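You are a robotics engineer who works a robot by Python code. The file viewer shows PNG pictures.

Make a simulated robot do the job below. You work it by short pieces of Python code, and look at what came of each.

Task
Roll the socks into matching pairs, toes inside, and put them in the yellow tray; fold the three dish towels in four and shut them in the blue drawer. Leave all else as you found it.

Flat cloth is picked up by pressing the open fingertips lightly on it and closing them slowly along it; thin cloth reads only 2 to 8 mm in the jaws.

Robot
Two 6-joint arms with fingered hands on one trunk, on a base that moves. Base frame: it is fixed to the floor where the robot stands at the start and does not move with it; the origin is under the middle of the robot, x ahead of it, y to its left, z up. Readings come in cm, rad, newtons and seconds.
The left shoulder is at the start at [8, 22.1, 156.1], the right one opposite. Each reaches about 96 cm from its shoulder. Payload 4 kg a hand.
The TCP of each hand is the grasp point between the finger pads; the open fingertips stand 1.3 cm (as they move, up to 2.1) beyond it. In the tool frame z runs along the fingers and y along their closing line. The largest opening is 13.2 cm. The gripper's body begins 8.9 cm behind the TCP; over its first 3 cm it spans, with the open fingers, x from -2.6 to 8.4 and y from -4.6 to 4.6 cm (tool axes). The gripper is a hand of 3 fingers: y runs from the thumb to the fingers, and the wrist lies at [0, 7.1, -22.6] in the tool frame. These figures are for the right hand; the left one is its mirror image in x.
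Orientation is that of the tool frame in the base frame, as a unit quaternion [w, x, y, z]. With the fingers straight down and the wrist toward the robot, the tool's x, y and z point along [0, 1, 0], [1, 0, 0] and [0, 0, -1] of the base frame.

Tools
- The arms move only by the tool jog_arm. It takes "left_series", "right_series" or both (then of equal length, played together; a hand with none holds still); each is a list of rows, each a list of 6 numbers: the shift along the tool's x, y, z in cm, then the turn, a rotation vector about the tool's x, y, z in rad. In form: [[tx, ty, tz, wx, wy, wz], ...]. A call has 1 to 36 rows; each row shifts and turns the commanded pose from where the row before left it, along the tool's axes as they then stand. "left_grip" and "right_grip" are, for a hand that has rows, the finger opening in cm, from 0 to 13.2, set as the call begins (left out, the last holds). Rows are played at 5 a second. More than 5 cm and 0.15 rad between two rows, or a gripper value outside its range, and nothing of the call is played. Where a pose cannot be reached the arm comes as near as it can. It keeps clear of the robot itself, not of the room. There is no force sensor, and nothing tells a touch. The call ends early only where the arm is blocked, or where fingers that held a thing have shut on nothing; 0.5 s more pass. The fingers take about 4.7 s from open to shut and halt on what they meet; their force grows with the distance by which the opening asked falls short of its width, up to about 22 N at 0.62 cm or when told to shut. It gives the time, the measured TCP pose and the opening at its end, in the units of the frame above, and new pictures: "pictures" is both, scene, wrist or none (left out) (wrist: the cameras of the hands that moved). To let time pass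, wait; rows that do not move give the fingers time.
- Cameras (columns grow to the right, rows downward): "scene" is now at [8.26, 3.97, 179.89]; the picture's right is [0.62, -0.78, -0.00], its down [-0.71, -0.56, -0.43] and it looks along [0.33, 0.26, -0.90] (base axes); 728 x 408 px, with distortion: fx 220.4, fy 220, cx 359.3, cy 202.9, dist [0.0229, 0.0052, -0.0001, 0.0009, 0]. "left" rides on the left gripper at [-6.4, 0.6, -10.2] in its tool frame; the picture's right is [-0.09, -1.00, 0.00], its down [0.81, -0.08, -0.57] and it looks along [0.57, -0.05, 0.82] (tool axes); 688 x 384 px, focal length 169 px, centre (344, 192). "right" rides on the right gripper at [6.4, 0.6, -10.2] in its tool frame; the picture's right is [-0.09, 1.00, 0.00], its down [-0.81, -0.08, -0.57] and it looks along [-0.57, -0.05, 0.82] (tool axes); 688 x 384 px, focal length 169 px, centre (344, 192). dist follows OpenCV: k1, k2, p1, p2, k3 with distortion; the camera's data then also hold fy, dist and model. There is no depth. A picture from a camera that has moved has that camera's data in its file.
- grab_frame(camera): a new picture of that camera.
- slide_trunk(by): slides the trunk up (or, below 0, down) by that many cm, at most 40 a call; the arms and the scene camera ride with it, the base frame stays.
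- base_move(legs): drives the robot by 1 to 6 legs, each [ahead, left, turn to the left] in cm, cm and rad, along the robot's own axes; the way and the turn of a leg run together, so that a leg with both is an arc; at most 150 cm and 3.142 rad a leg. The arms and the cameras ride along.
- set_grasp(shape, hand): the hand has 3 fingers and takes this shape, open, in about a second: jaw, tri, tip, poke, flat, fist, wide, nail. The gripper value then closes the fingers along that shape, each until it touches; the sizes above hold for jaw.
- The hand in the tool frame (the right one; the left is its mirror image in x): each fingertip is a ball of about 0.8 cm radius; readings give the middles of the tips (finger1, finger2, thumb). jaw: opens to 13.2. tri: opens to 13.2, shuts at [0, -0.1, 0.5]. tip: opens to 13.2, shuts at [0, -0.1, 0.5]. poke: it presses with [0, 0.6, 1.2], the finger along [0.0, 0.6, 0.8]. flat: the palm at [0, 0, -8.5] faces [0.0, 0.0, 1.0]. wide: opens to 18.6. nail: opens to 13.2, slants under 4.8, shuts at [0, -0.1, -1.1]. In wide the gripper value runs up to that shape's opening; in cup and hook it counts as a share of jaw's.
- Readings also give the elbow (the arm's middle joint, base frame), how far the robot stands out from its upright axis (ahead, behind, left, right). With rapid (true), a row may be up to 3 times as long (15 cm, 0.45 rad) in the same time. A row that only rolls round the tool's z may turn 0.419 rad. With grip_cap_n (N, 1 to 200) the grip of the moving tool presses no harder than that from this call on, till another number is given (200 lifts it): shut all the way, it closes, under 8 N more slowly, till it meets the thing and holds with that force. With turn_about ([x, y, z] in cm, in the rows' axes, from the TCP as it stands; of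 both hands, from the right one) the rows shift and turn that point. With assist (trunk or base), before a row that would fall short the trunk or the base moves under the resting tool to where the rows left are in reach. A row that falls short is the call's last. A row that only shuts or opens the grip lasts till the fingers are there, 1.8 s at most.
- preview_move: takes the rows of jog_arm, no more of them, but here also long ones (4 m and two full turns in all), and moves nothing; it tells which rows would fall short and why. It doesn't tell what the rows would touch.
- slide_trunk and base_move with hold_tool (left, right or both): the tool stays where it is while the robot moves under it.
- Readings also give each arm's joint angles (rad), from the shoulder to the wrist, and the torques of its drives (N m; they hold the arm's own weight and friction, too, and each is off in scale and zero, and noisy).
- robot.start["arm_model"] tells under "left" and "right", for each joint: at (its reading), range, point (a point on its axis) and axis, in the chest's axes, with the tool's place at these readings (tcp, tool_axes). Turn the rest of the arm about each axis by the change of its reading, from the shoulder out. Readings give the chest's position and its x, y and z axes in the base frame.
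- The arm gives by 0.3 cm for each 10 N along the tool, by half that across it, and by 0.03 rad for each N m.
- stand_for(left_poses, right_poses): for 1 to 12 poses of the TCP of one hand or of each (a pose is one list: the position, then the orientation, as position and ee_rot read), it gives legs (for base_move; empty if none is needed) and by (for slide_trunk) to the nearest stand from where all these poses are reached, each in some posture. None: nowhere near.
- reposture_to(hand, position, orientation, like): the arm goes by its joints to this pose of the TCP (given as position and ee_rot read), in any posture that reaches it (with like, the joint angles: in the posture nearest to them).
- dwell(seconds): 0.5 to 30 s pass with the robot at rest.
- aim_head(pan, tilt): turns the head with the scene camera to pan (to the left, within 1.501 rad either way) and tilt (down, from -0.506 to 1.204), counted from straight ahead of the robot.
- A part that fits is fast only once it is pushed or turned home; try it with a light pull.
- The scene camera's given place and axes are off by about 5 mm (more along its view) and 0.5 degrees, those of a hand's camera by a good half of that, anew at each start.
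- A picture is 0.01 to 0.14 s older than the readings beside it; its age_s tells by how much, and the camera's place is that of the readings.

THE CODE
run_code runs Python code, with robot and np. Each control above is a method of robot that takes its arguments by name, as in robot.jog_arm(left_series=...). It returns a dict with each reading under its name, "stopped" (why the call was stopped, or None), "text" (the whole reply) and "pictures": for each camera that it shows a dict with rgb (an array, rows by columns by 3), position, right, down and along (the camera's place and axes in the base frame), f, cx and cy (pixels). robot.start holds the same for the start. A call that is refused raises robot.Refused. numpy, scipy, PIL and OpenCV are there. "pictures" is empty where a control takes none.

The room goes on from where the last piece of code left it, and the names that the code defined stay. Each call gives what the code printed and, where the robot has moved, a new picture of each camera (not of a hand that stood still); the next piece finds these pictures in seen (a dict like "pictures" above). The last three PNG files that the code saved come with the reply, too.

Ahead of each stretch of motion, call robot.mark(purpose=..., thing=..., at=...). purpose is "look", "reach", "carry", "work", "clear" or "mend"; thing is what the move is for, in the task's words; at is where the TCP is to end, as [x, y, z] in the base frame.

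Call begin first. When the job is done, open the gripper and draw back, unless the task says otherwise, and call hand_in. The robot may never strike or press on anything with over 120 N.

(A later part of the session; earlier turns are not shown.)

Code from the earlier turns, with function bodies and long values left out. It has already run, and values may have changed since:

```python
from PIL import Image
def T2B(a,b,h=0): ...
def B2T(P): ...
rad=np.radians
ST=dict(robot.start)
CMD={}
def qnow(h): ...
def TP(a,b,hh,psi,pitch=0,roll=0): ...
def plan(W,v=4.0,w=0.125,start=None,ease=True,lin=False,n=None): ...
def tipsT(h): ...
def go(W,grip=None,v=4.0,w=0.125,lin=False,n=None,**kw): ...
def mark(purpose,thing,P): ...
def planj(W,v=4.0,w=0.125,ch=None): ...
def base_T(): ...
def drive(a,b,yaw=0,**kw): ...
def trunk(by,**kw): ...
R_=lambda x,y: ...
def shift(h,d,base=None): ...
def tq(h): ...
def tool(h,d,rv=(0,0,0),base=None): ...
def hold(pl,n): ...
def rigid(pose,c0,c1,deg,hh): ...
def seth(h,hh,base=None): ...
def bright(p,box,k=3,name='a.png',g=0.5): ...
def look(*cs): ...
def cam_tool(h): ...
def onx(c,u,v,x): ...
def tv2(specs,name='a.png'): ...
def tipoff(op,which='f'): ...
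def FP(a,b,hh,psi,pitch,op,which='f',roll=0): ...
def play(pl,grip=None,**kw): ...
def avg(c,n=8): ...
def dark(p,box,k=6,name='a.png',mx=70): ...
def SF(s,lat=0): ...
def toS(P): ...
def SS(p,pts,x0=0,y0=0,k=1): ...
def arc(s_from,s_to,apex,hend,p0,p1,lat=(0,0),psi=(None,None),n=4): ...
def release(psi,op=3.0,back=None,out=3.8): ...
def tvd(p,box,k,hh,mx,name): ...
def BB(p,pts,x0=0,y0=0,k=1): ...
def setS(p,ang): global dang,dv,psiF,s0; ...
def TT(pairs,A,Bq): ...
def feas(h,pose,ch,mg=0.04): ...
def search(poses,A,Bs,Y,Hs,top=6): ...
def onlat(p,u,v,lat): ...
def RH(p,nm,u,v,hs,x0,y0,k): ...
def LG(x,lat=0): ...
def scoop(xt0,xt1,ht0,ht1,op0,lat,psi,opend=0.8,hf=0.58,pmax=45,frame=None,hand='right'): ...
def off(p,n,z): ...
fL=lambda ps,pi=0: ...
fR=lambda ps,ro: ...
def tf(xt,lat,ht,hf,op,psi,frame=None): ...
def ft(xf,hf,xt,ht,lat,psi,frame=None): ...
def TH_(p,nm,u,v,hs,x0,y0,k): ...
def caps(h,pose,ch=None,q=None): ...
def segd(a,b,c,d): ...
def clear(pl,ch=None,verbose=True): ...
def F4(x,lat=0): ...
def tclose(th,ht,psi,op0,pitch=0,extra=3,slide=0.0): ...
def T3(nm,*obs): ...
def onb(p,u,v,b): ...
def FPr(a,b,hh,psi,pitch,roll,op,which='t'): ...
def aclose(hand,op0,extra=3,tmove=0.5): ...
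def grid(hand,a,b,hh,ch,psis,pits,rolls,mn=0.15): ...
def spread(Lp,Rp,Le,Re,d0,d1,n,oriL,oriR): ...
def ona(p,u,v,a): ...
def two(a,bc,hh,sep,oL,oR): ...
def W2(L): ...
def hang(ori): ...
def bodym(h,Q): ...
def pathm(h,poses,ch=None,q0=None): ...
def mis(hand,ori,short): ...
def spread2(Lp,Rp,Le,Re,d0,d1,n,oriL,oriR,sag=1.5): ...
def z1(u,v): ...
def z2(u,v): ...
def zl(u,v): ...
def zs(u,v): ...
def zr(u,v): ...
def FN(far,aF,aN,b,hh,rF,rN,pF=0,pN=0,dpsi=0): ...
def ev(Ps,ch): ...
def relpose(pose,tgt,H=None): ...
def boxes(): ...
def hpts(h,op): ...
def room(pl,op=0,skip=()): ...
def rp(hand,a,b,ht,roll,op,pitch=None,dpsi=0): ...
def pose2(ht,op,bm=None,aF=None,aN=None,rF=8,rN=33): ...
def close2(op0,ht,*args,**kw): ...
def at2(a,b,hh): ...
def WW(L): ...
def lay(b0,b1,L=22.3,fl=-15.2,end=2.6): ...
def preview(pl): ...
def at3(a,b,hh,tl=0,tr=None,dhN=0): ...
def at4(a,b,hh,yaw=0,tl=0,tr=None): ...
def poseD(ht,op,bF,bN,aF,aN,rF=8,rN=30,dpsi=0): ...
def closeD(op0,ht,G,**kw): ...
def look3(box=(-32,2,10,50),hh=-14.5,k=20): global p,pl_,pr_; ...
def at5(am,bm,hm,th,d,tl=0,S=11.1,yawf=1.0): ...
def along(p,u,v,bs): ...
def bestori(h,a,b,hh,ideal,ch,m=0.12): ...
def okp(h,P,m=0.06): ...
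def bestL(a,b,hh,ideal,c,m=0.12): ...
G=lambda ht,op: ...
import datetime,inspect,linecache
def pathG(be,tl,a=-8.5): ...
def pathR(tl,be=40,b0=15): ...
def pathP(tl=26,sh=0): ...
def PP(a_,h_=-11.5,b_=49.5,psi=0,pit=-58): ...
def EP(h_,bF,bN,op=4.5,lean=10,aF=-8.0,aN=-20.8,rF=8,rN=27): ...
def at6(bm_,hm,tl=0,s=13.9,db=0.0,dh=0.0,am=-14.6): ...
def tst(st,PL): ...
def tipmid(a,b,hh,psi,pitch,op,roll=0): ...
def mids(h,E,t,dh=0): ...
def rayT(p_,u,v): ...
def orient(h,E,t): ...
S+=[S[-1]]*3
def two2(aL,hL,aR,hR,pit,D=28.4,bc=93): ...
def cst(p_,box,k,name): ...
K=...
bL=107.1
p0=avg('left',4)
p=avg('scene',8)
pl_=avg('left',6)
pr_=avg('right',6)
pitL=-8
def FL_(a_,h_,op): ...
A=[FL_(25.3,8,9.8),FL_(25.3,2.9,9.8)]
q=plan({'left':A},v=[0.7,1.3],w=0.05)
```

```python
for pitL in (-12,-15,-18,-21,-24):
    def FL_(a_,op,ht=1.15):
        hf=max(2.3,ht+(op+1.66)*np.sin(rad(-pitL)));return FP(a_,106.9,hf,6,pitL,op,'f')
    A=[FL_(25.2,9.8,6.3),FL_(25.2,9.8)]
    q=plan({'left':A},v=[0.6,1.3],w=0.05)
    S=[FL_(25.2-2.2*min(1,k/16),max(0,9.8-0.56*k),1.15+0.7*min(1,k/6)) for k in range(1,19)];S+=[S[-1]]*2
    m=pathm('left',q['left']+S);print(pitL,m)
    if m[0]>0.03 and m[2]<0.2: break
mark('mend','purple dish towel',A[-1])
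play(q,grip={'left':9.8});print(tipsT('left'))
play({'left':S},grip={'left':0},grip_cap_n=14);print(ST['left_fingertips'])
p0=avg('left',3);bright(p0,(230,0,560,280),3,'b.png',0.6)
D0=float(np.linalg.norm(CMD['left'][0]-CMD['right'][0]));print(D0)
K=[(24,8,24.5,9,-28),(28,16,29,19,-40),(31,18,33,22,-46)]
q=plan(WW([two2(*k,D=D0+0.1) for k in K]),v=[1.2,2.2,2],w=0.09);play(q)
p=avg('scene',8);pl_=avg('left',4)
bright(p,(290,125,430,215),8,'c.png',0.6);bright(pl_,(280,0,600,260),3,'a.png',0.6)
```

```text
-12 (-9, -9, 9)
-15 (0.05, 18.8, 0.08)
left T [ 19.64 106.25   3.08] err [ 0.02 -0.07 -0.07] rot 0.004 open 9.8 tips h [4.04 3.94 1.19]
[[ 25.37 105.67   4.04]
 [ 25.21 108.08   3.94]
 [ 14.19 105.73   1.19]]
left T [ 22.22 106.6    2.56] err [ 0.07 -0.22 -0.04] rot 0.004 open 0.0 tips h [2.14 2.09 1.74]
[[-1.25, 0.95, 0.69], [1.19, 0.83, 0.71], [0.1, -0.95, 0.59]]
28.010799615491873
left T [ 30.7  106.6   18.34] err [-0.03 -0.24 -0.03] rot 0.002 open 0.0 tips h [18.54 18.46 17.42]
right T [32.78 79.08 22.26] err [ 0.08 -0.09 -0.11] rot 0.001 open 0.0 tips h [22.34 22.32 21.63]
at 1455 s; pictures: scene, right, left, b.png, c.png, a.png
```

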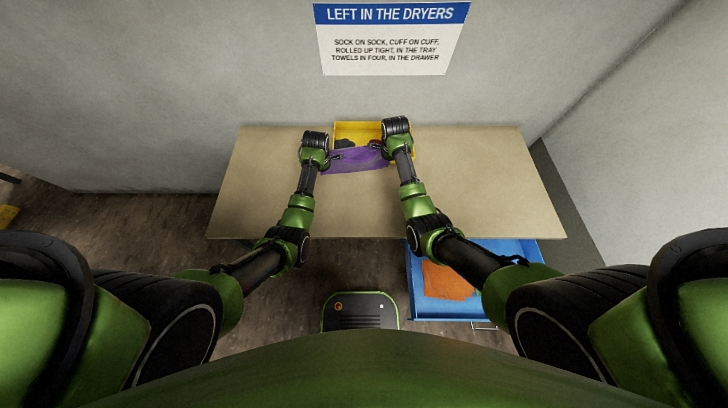

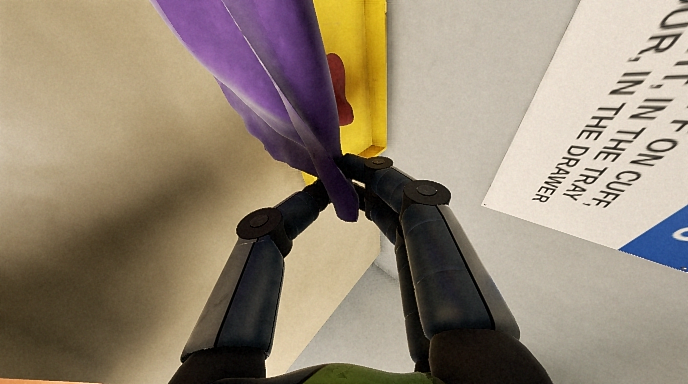

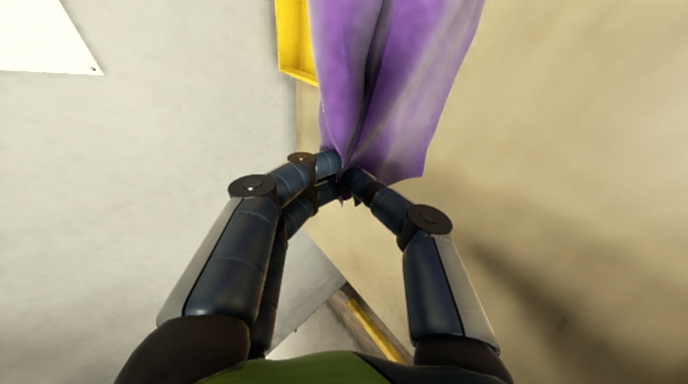

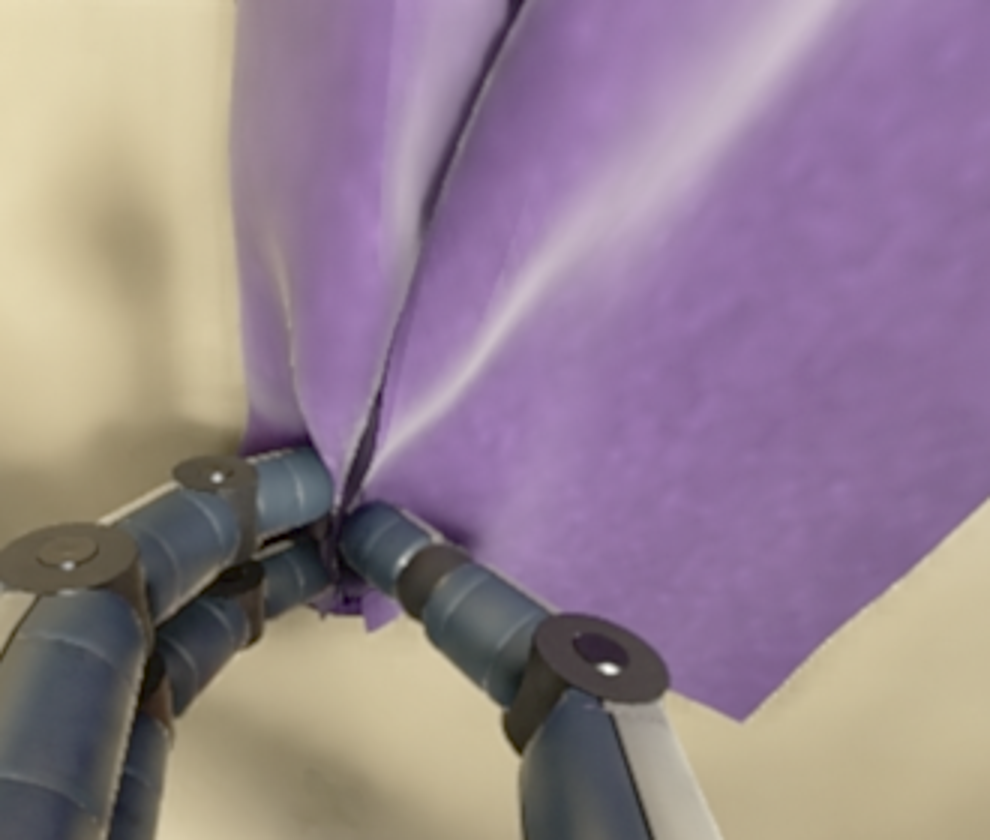

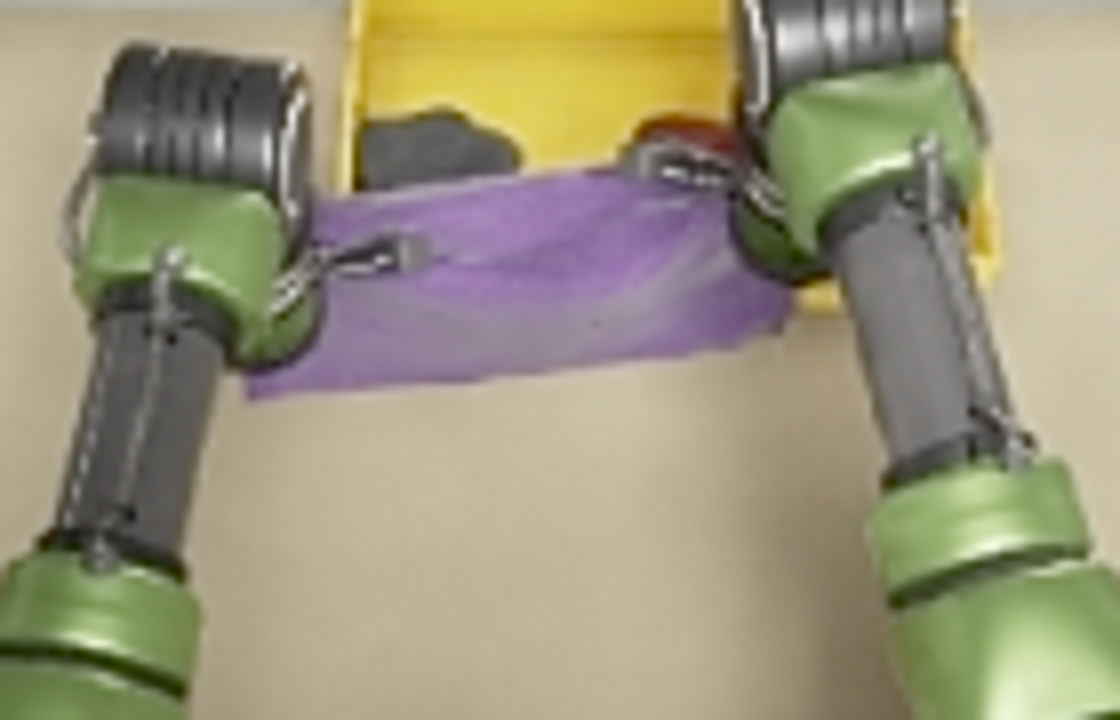

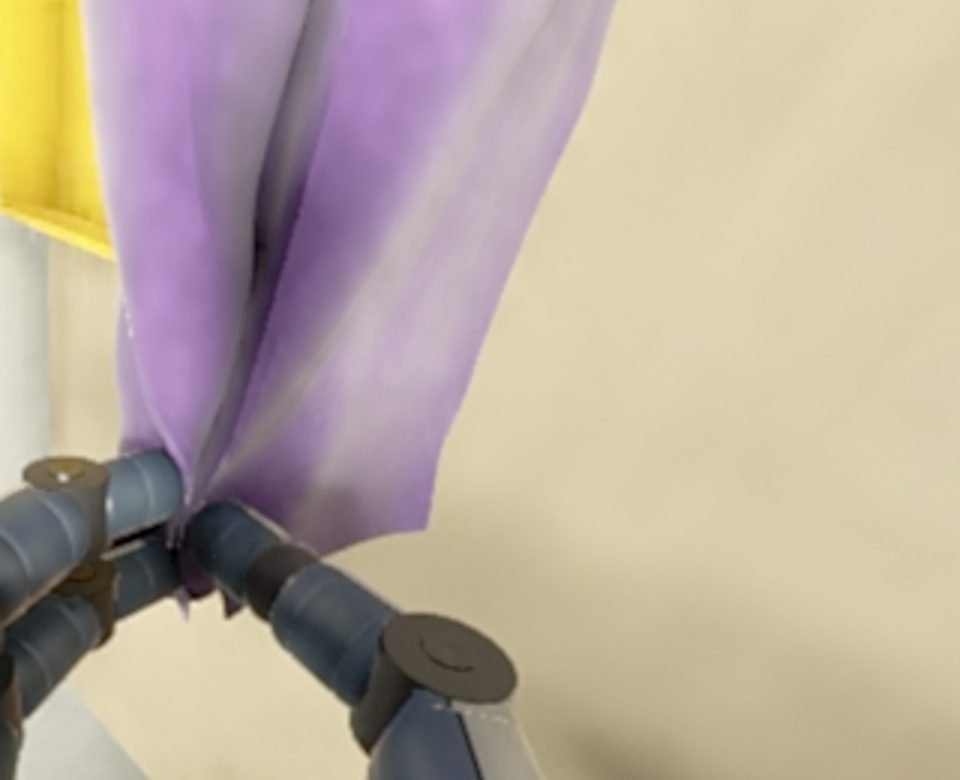

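```python
K=[(31.5,14,32,18,-44),(30,11,31,15,-42),(25.5,7.5,26,10,-40),(21,4,20,5,-37),(18,2.1,15,2.1,-35)]
q=plan(WW([two2(*k,D=D0+0.1) for k in K]),v=[1.6,1.5,1.7,1.7,1.2],w=0.08)
mark('work','purple dish towel',q['left'][-1]);play(q)
def both(da,dh): return {h:shift(h,[da,0,dh]) for h in CMD}
play(plan(WW([both(-0.6,0.7)]),n=6,ease=False),grip={'left':3,'right':3})
mark('clear','purple dish towel',shift('left',[-6,0,12]))
go(WW([both(-3.5,0.3),both(-6.5,2),both(-7,11)]),v=[1.0,1.4,2.4],grip={'left':4.5,'right':4.5})
p=avg('scene',10);pl_=avg('left',5);pr_=avg('right',5)
tv2([(p,(4,38,68,118),22,0.5,0.7)],'c.png')
tv2([(pl_,(4,38,92,116),20,0.5,0.7),(pr_,(4,38,70,94),20,0.5,0.7)],'a.png')
```

```text
left T [ 17.74 106.76   2.56] err [-0.05 -0.18  0.04] rot 0.005 open 0.0 tips h [2.54 2.51 1.71]
right T [14.82 78.98  2.42] err [ 0.04 -0.08 -0.1 ] rot 0.002 open 0.0 tips h [2.33 2.21 1.78]
left T [ 17.16 106.85   3.18] err [-0.02 -0.1  -0.04] rot 0.005 open 3.2 tips h [4.15 4.13 1.52]
right T [14.26 78.99  3.14] err [ 0.08 -0.07 -0.08] rot 0.003 open 3.07 tips h [4.21 4.16 1.46]
left T [ 10.13 106.81  14.15] err [-0.05 -0.13 -0.07] rot 0.005 open 4.6 tips h [15.48 15.41 12.  ]
right T [ 7.25 78.96 14.12] err [ 0.07 -0.1  -0.1 ] rot 0.002 open 4.5 tips h [15.49 15.43 11.95]
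at 1464 s; pictures: scene, right, left, c.png, a.png
```

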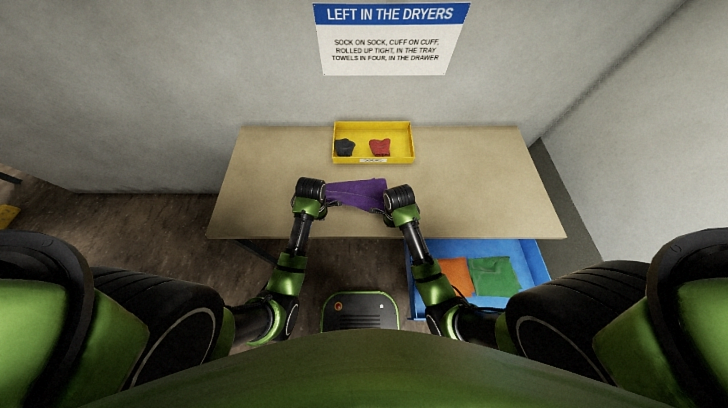

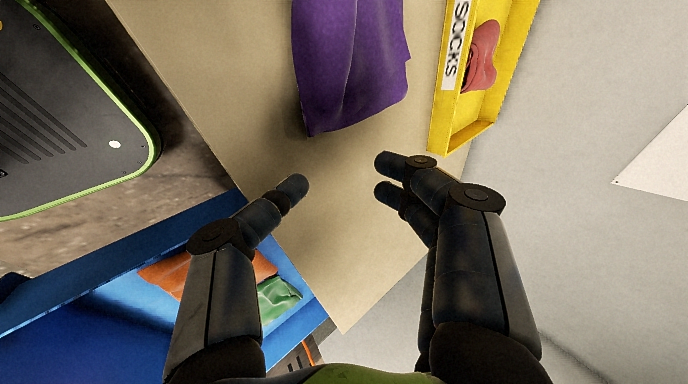

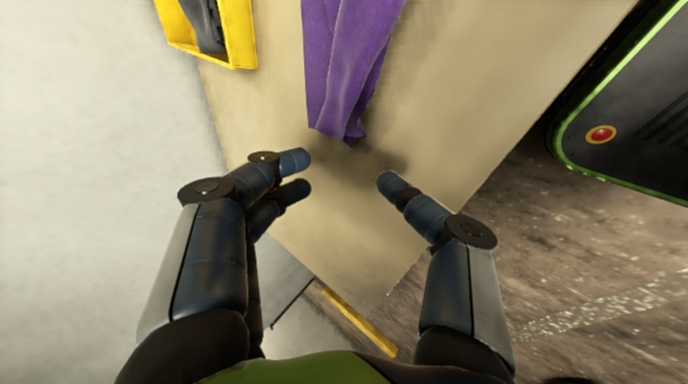

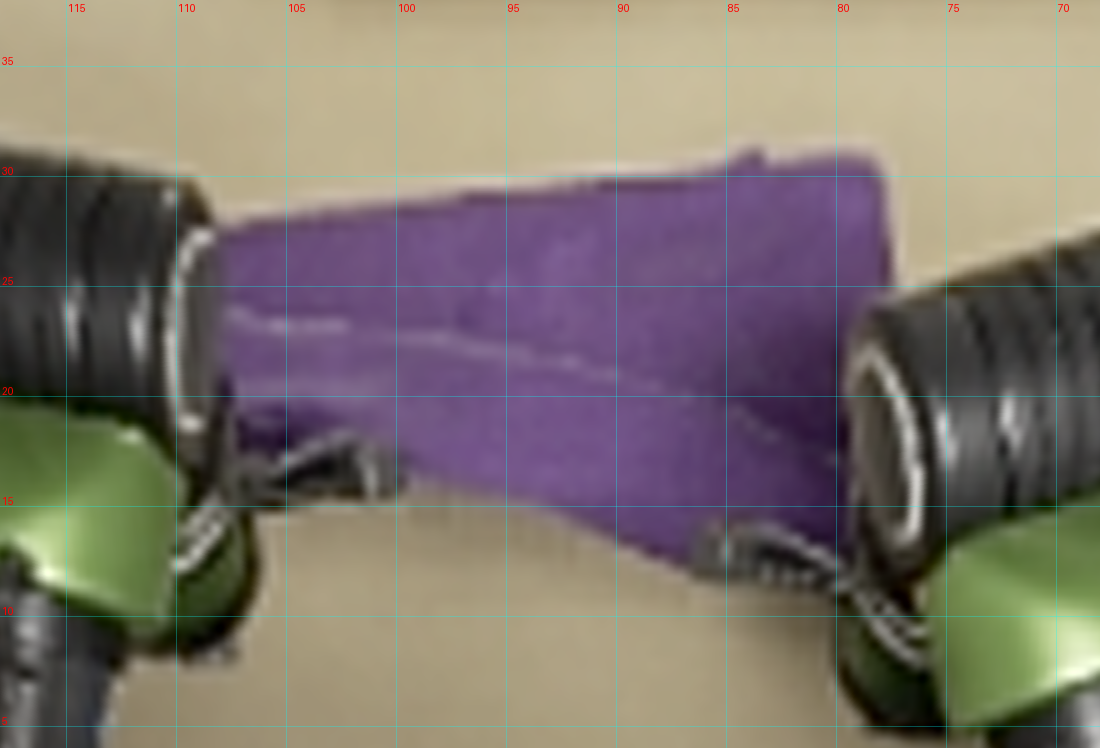

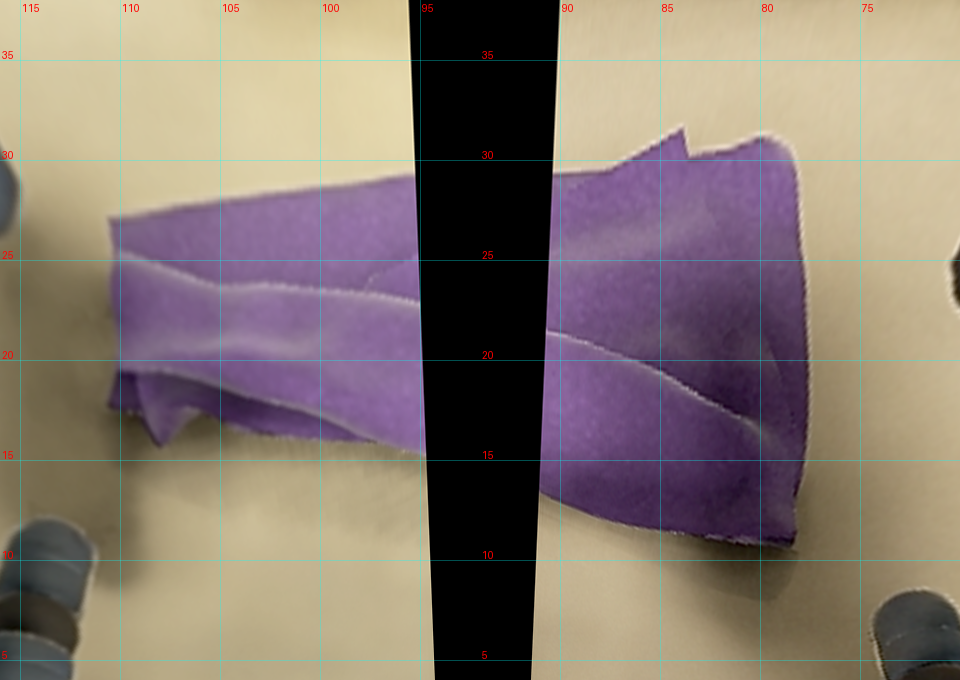

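```python
def PB(op,t=0,dh=0): return {'left':tipmid(19.0+0.6*t,107.2,2.15+dh,6,-14,op),'right':tipmid(11.3+0.8*t,80.6,1.45+dh,-6,-14,op)}
q=plan(WW([PB(4.5,0,5),PB(4.5)]),v=[2,1.2],w=0.1);print([pathm(h,q[h]) for h in q])
mark('mend','purple dish towel',q['left'][-1]);play(q)
S=[PB(max(0,4.5-0.56*k),min(1,k/8)) for k in range(1,10)];S+=[S[-1]]*2
play(WW(S),grip={'left':0,'right':0},grip_cap_n=14);print(ST['left_fingertips'],ST['right_fingertips'])
D0=float(np.linalg.norm(CMD['left'][0]-CMD['right'][0]));print(D0)
K=[(21,7,15,7,-24),(27,16,24,16,-38),(32,24,32,24,-48)]
q=plan(WW([two2(*k,D=D0+0.3,bc=93.9) for k in K]),v=[1.2,2.4,2.4],w=0.1);play(q)
p=avg('scene',6);pl_=avg('left',3);pr_=avg('right',3)
bright(p,(290,115,430,215),8,'c.png',0.6)
Image.fromarray((255*(np.hstack([pl_['rgb'],pr_['rgb']])/255.)**0.6).astype(np.uint8)).save('b.png')
```

```text
[(0.08, 6.0, 0.15), (0.04, 3.5, 0.11)]
left T [ 18.92 107.08   2.6 ] err [-0.02 -0.11 -0.02] rot 0.004 open 4.6 tips h [2.83 2.76 1.45]
right T [11.36 80.54  1.83] err [ 0.12 -0.08 -0.09] rot 0.004 open 4.5 tips h [2.1  2.05 0.69]
left T [ 19.55 107.01   2.59] err [-0.01 -0.18 -0.03] rot 0.004 open 0.0 tips h [2.16 2.   1.75]
right T [12.15 80.57  1.89] err [ 0.11 -0.06 -0.03] rot 0.004 open 0.0 tips h [1.47 1.4  1.2 ]
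[[-1.17, 0.72, 0.62], [1.21, 0.73, 0.79], [-0.04, -1.11, 0.59]] [[1.21, 0.7, 0.61], [-1.22, 0.78, 0.69], [0.05, -0.9, 0.49]]
27.632620654664947
left T [ 31.65 107.58  24.34] err [-0.07 -0.25 -0.01] rot 0.006 open 0.0 tips h [24.53 24.47 23.34]
right T [31.81 79.86 24.31] err [ 0.12 -0.12 -0.04] rot 0.005 open 0.0 tips h [24.41 24.25 23.73]
at 1479 s; pictures: scene, right, left, c.png, b.png
```

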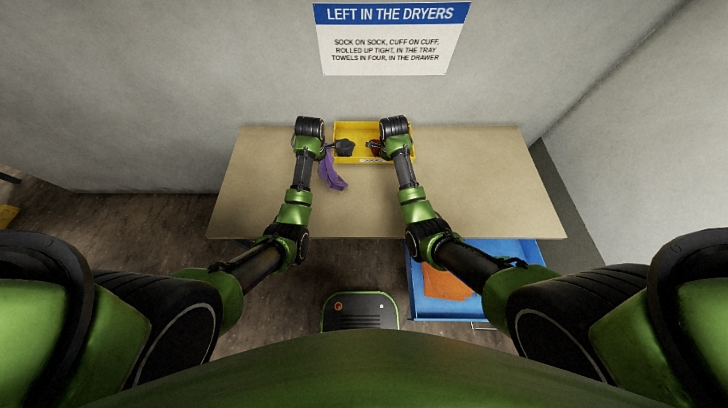

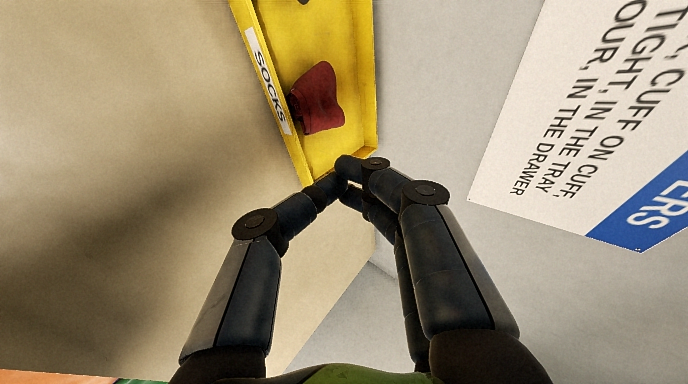

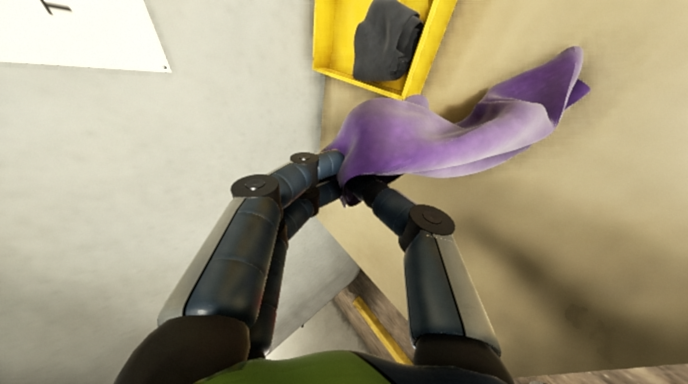

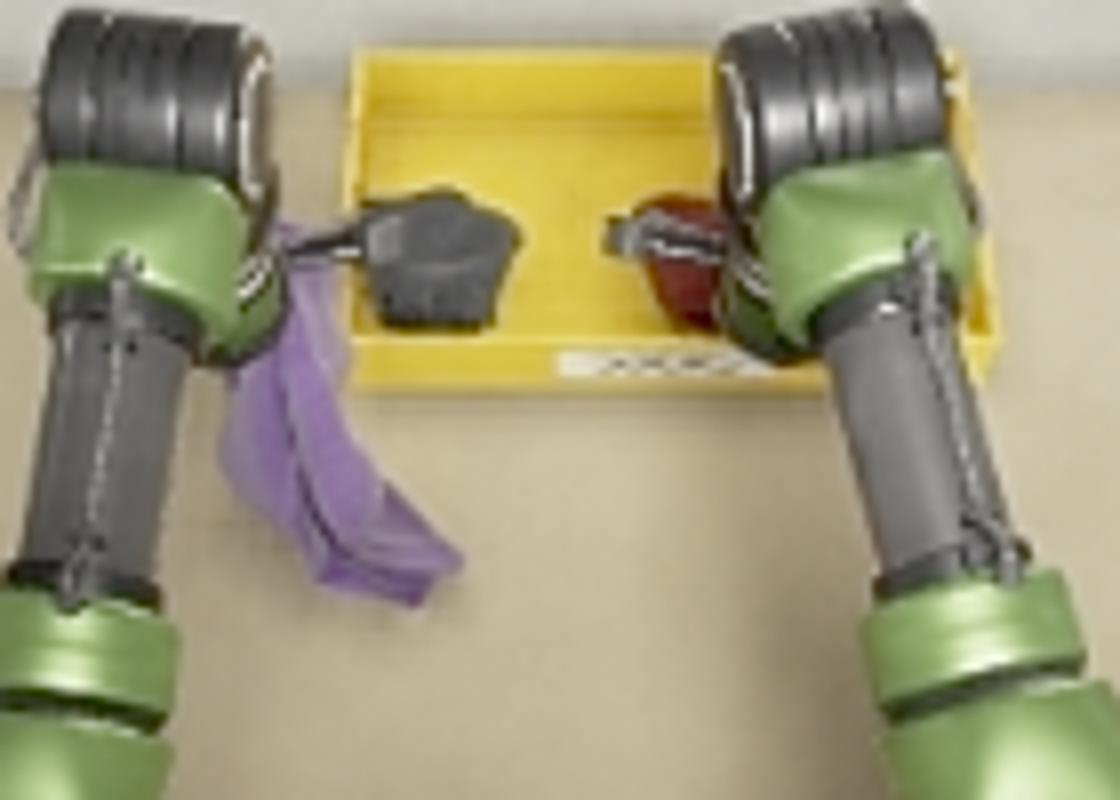

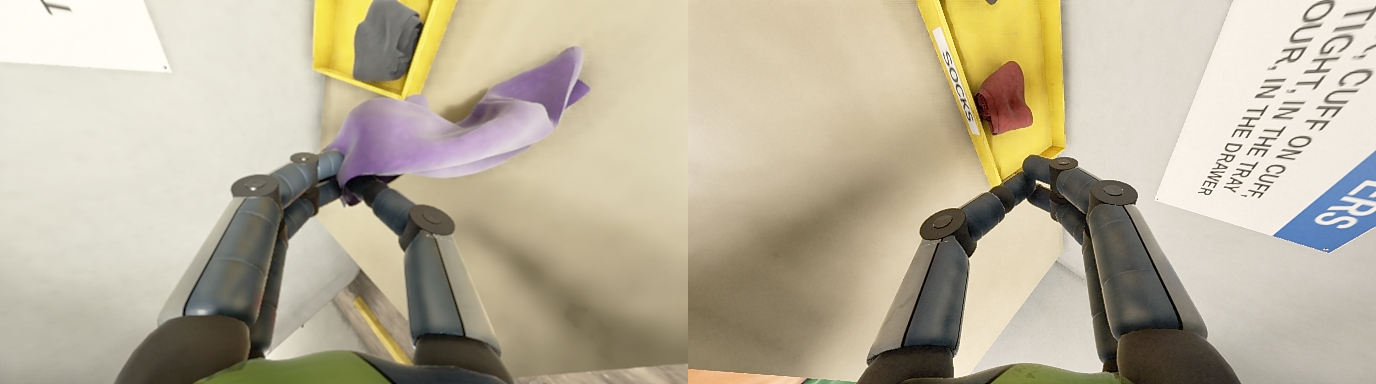

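```python
EL=tipmid(28,104,43,25,-80,0);ER=TP(13,91,16,-55,-5,68)
WL=[(T2B(29.5,106,35),orient('left',EL,0.55)),EL];WR=[(T2B(20,82,19),orient('right',ER,0.5)),ER]
q=plan({'left':WL,'right':WR},v=2.6,w=0.125);print([pathm(h,q[h]) for h in q])
mark('mend','purple dish towel',ER);play(q,grip={'right':5})
pr_=avg('right',4);p=avg('scene',4);pl_=avg('left',3)
bright(pr_,(200,0,500,200),4,'a.png',0.5)
```

```text
[(0.26, 16.1, 0.08), (0.29, 3.2, 0.13)]
left T [ 27.58 103.51  43.07] err [-0.04 -0.3  -0.06] rot 0.004 open 0.0 tips h [43.78 43.65 42.13]
right T [13.09 90.82 16.04] err [ 0.07 -0.19  0.04] rot 0.005 open 4.94 tips h [17.24 15.   15.48]
at 1484 s; pictures: scene, right, left, a.png
```

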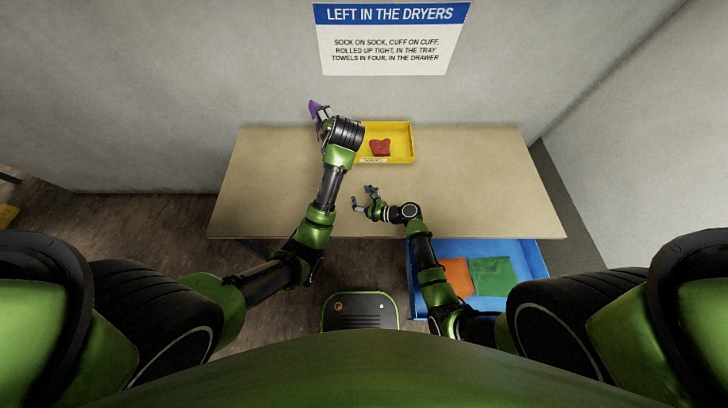

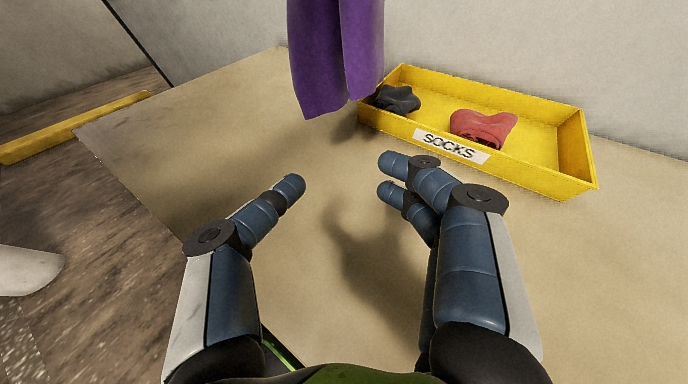

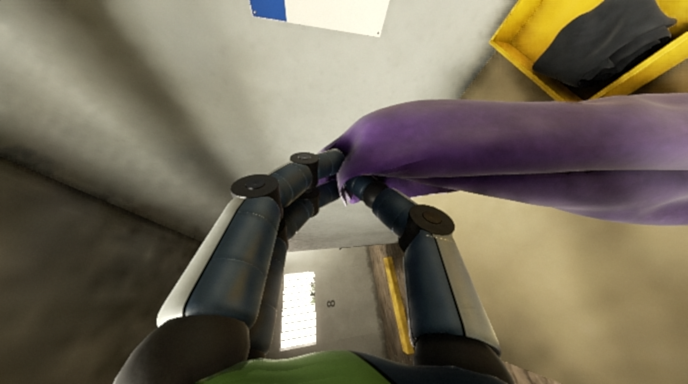

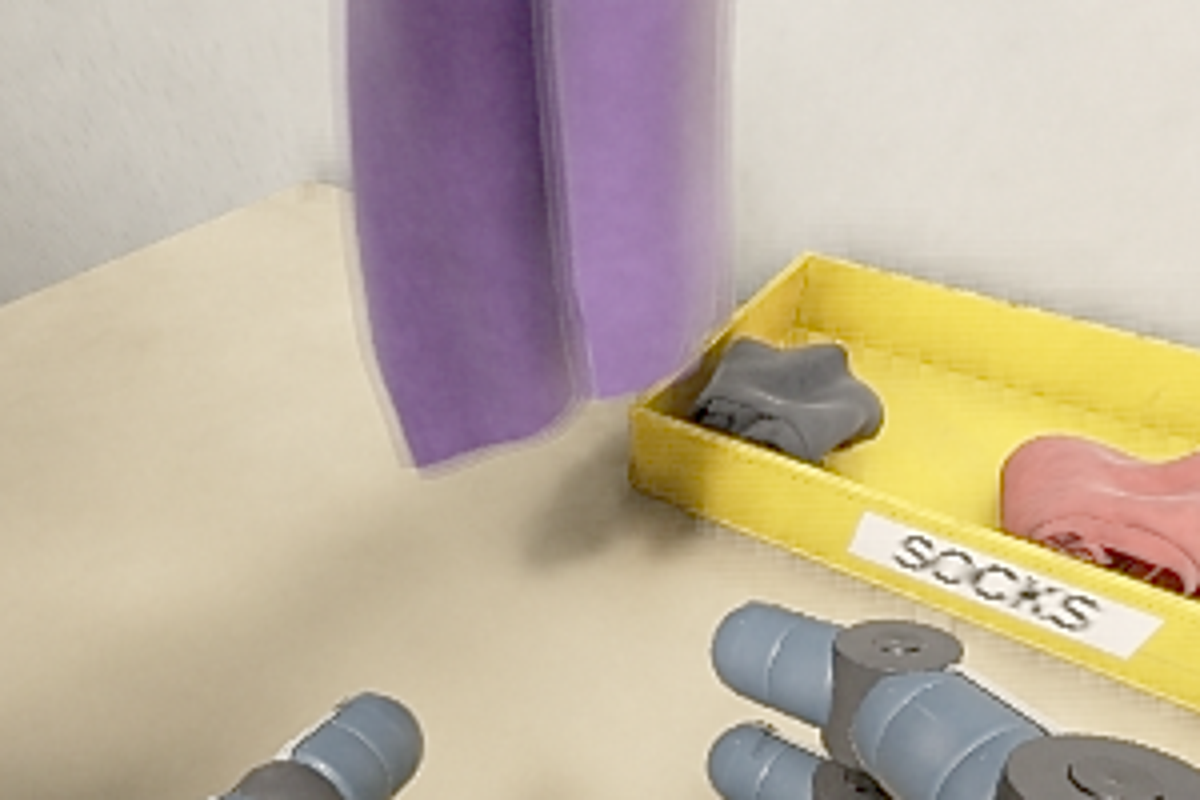

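```python
pr_=robot.grab_frame(camera='right')['pictures']['right'];pl_=robot.grab_frame(camera='left')['pictures']['left']
H0=B2T(CMD['left'][0])
def prj(p_,X):
    d=T2B(*X)-np.array(p_['position']);z=d@np.array(p_['along']);return np.round([p_['cx']+p_['f']*(d@np.array(p_['right']))/z,p_['cy']+p_['f']*(d@np.array(p_['down']))/z])
o,d=rayT(pr_,365,97)
for t in (21,24,27,30): X=o+d*t;print(t,np.round(X,1),round(float(np.linalg.norm(X-H0)),1),prj(pl_,X))
X=o+d*24.5
P=tipmid(X[0]-5.5,X[1]-3.5,X[2]+2.5,-58,-3,6,68)
go({'right':[P]},v=1.8,grip={'right':6.5})
pr2=avg('right',3);bright(pr2,(220,0,520,220),4,'a.png',0.5);bright(pr_,(220,0,520,220),4,'b.png',0.5)
```

```text
21 [23.9 95.2 16.2] 28.5 [911. 147.]
24 [26.3 96.4 14.8] 29.3 [798. 133.]
27 [28.7 97.6 13.4] 30.4 [727. 124.]
30 [31.1 98.7 12. ] 31.7 [677. 118.]
right T [20.99 92.69 17.23] err [ 0.1  -0.13 -0.01] rot 0.004 open 6.42 tips h [18.36 16.16 16.83]
at 1486 s; pictures: scene, right, a.png, b.png
```

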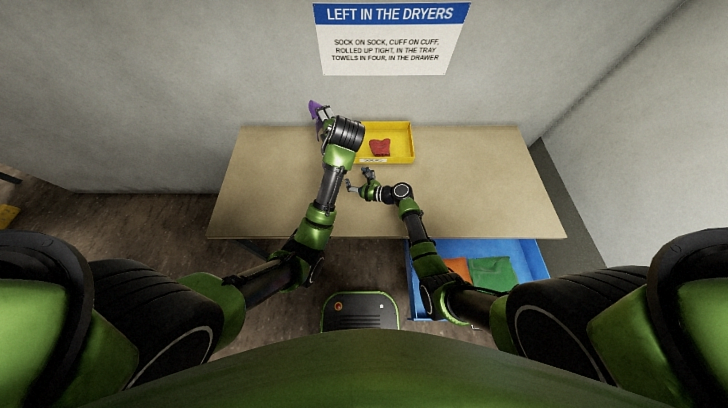

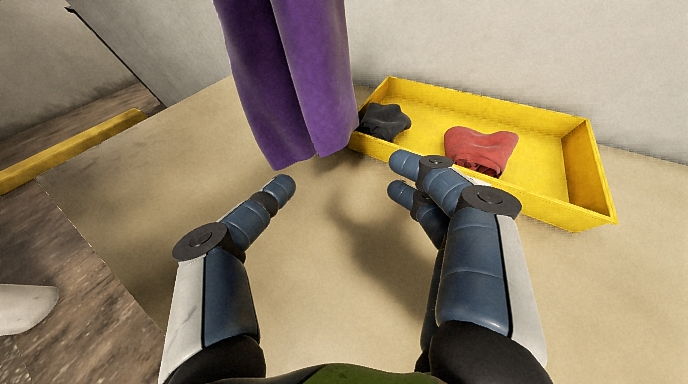

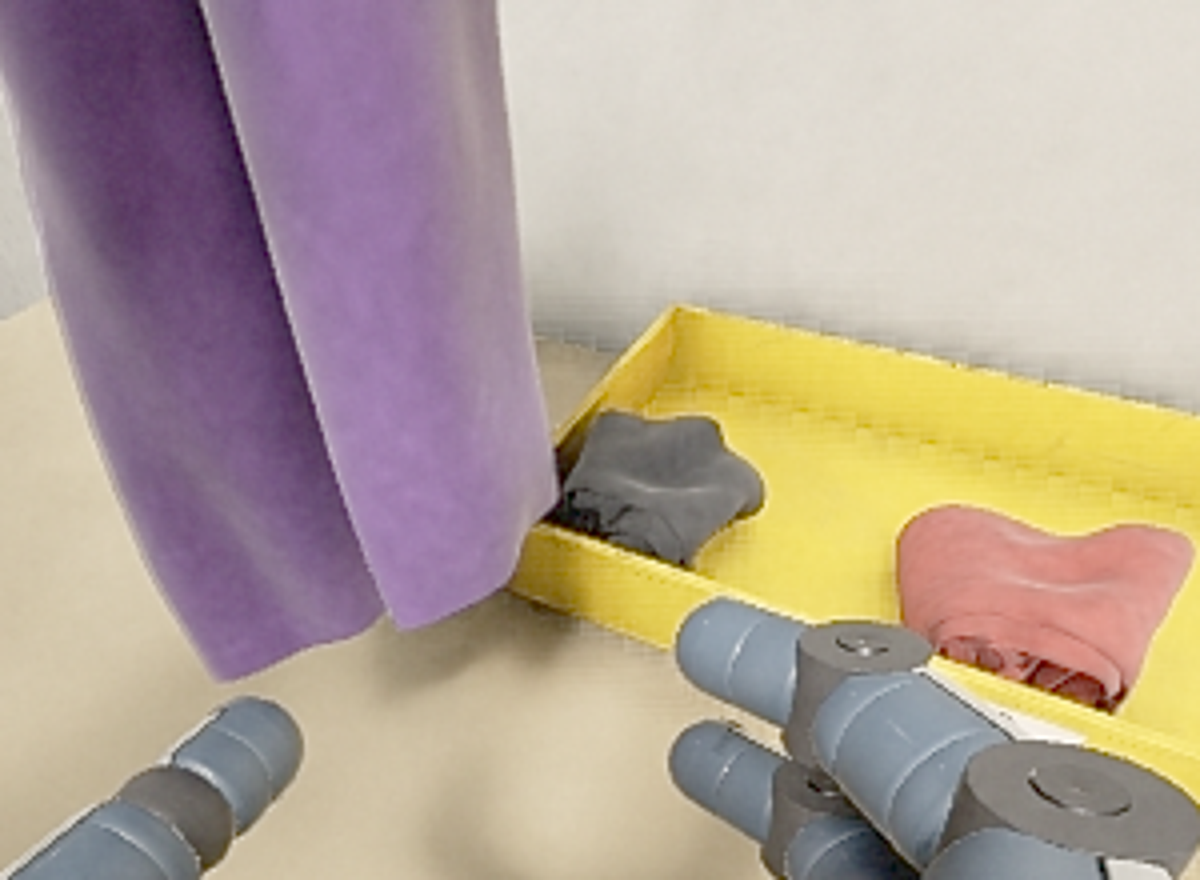

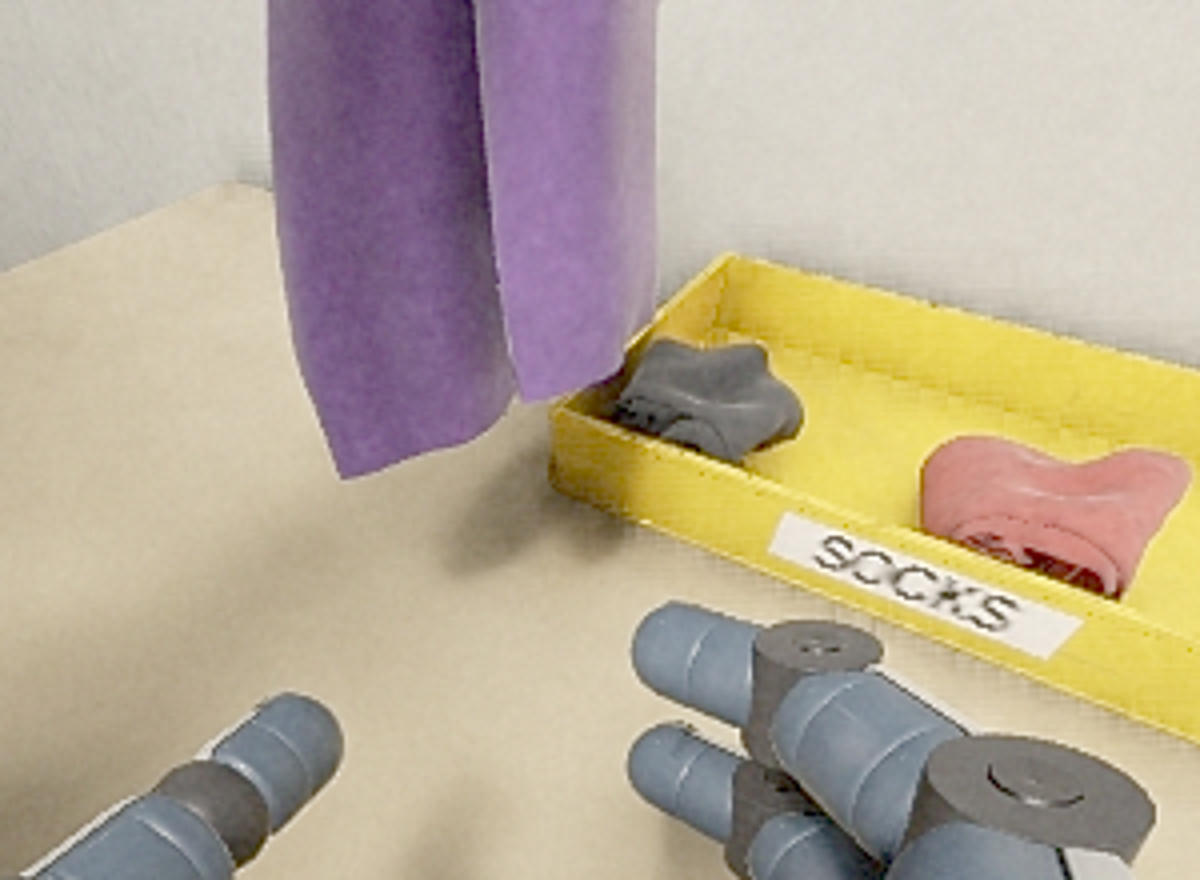

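```python
e1=T3('L',(pr_,351,100.5),(pr2,320,157));e2=T3('R',(pr_,375,92),(pr2,347,146));e3=T3('RR',(pr_,384,76),(pr2,359,124));T3('w',(pr_,305.5,120),(pr2,276,170))
c=(e1*0.55+e2*0.45);fw=np.array([np.cos(rad(36)),np.sin(rad(36))]);X=c[:2]+fw*1.8;hh=c[2]+1.8;print(X,hh,np.linalg.norm(np.r_[X,hh]-H0))
op=6.5;E=tipmid(X[0],X[1],hh,-54,-3,op,68);P=(E[0]-E[1][:,2]*4*np.array([1,1,0.4]),E[1])
mark('mend','purple dish towel',E)
go({'right':[P,E]},v=[1.6,1.2])
p0=avg('right',2);bright(p0,(200,20,500,260),3,'b.png',0.45)
S=[tipmid(X[0],X[1],hh,-54,-3,max(0,op-0.56*k),68) for k in range(1,13)];S+=[S[-1]]*3
play({'right':S},grip={'right':0},grip_cap_n=14)
D0=float(np.linalg.norm(CMD['left'][0]-CMD['right'][0]));print(D0)
go({'right':[shift('right',[-3,-7,3])]},v=1.6)
p1=avg('right',2);bright(p1,(180,0,520,280),3,'a.png',0.45)
```

```text
L [23.8 96.9 15.4] [0.07 0.07]
R [25.6 95.  16.1] [0.1 0.1]
RR [28.4 95.2 16.7] [0.02 0.02]
w [ 22.5 103.6  11.2] [0.02 0.02]
[26.09 97.12] 17.490258452238578 26.54077793183179
right T [25.87 96.71 17.64] err [ 0.09 -0.13 -0.03] rot 0.003 open 6.42 tips h [18.77 16.58 17.24]
right T [25.88 96.71 17.67] err [ 0.1  -0.13 -0.  ] rot 0.003 open 0.0 tips h [18.52 16.28 17.43]
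26.462910471284022
right T [22.87 89.7  20.67] err [ 0.09 -0.14 -0.  ] rot 0.003 open 0.0 tips h [21.52 19.28 20.43]
at 1497 s; pictures: scene, right, b.png, a.png
```

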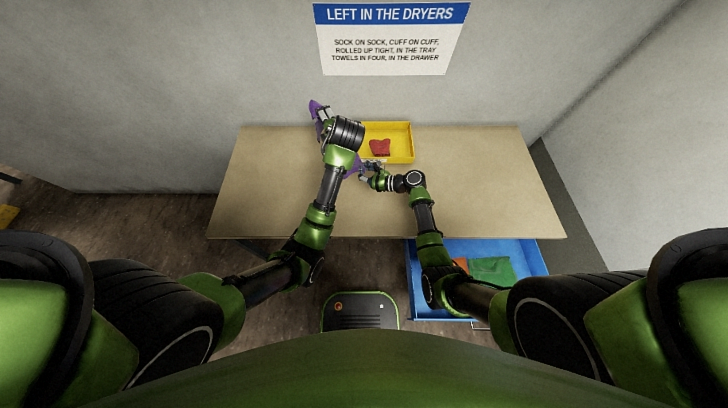

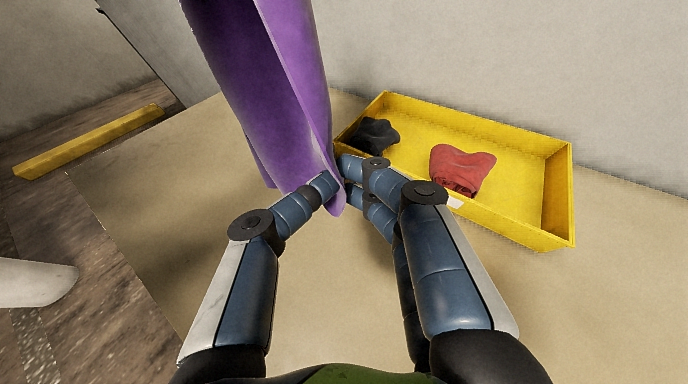

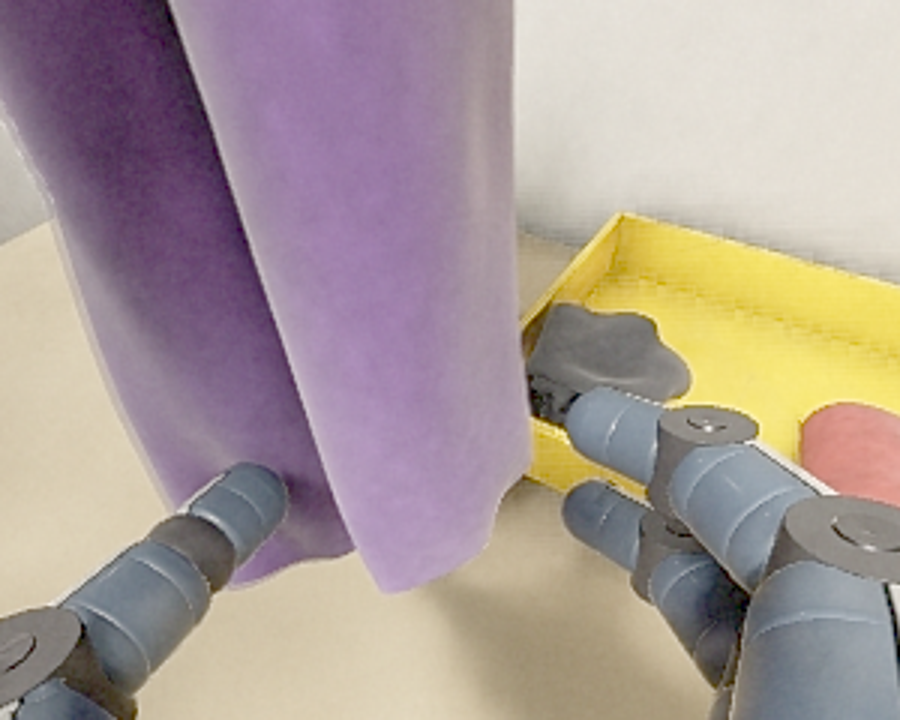

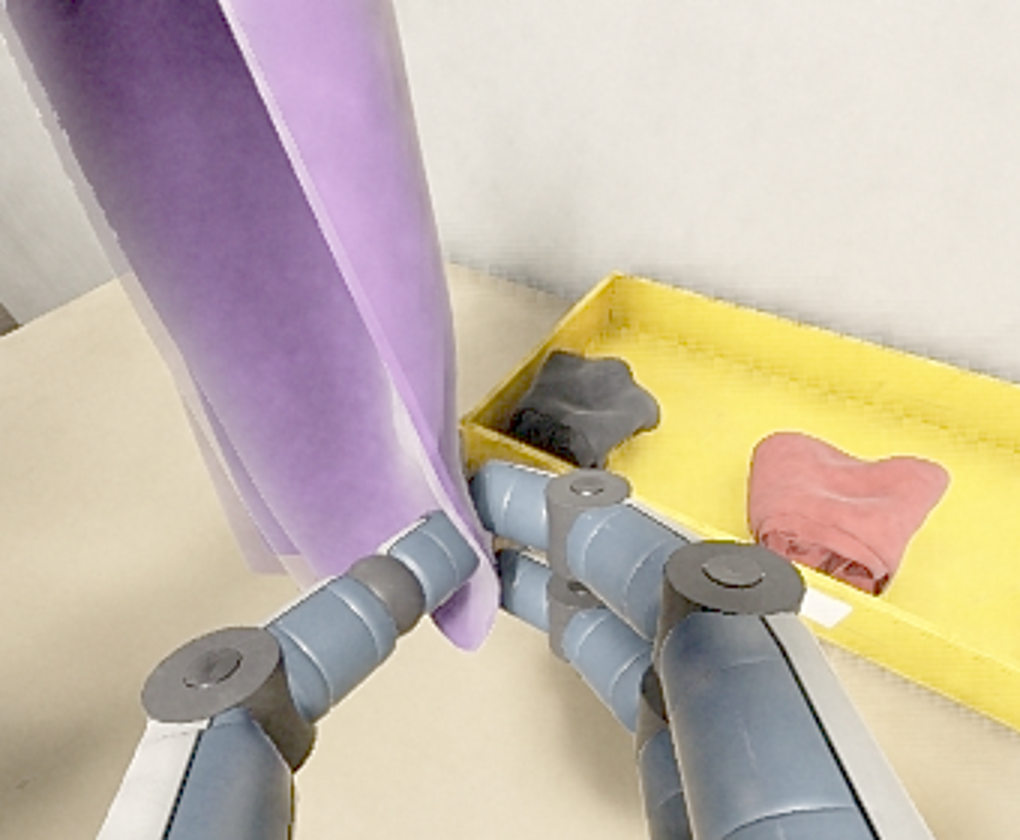

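```python
D0=26.7
E=two2(33,24,33,24,-50,D=D0,bc=93.5)
WL=[(T2B(30,106,35),orient('left',E['left'],0.5)),E['left']];WR=[(T2B(28,84,22),orient('right',E['right'],0.55)),E['right']]
q=plan({'left':WL,'right':WR},v=2.2,w=0.125);print(max(np.linalg.norm(a_[0]-b_[0]) for a_,b_ in zip(q['left'],q['right'])))
mark('work','purple dish towel',E['right']);play(q)
p0=avg('scene',3);bright(p0,(290,115,430,215),7,'b.png',0.6)
K=[(35,17.5,35,19.5,-47),(33.5,12,33.5,15.5,-45),(28,9,28,11.5,-44),(21,5,20,6,-42),(16,2.4,13,2.4,-40)]
play(plan(WW([two2(*k,D=D0,bc=93.5) for k in K]),v=[2,1.6,1.8,1.8,1.4],w=0.08))
p=avg('scene',6);pl_=avg('left',3);pr_=avg('right',3)
tv2([(p,(4,38,68,118),20,0.5,0.7)],'c.png')
```

```text
26.78860510825242
left T [ 32.67 106.56  24.36] err [-0.03 -0.25  0.02] rot 0.002 open 0.0 tips h [24.57 24.41 23.35]
right T [32.75 80.04 24.32] err [ 0.06 -0.15 -0.02] rot 0.005 open 0.0 tips h [24.37 24.32 23.36]
left T [ 15.69 106.53   2.8 ] err [-0.07 -0.2   0.  ] rot 0.003 open 0.0 tips h [2.85 2.7  1.83]
right T [12.83 80.13  2.76] err [ 0.08 -0.14 -0.04] rot 0.007 open 0.0 tips h [2.69 2.6  1.84]
at 1507 s; pictures: scene, right, left, b.png, c.png
```

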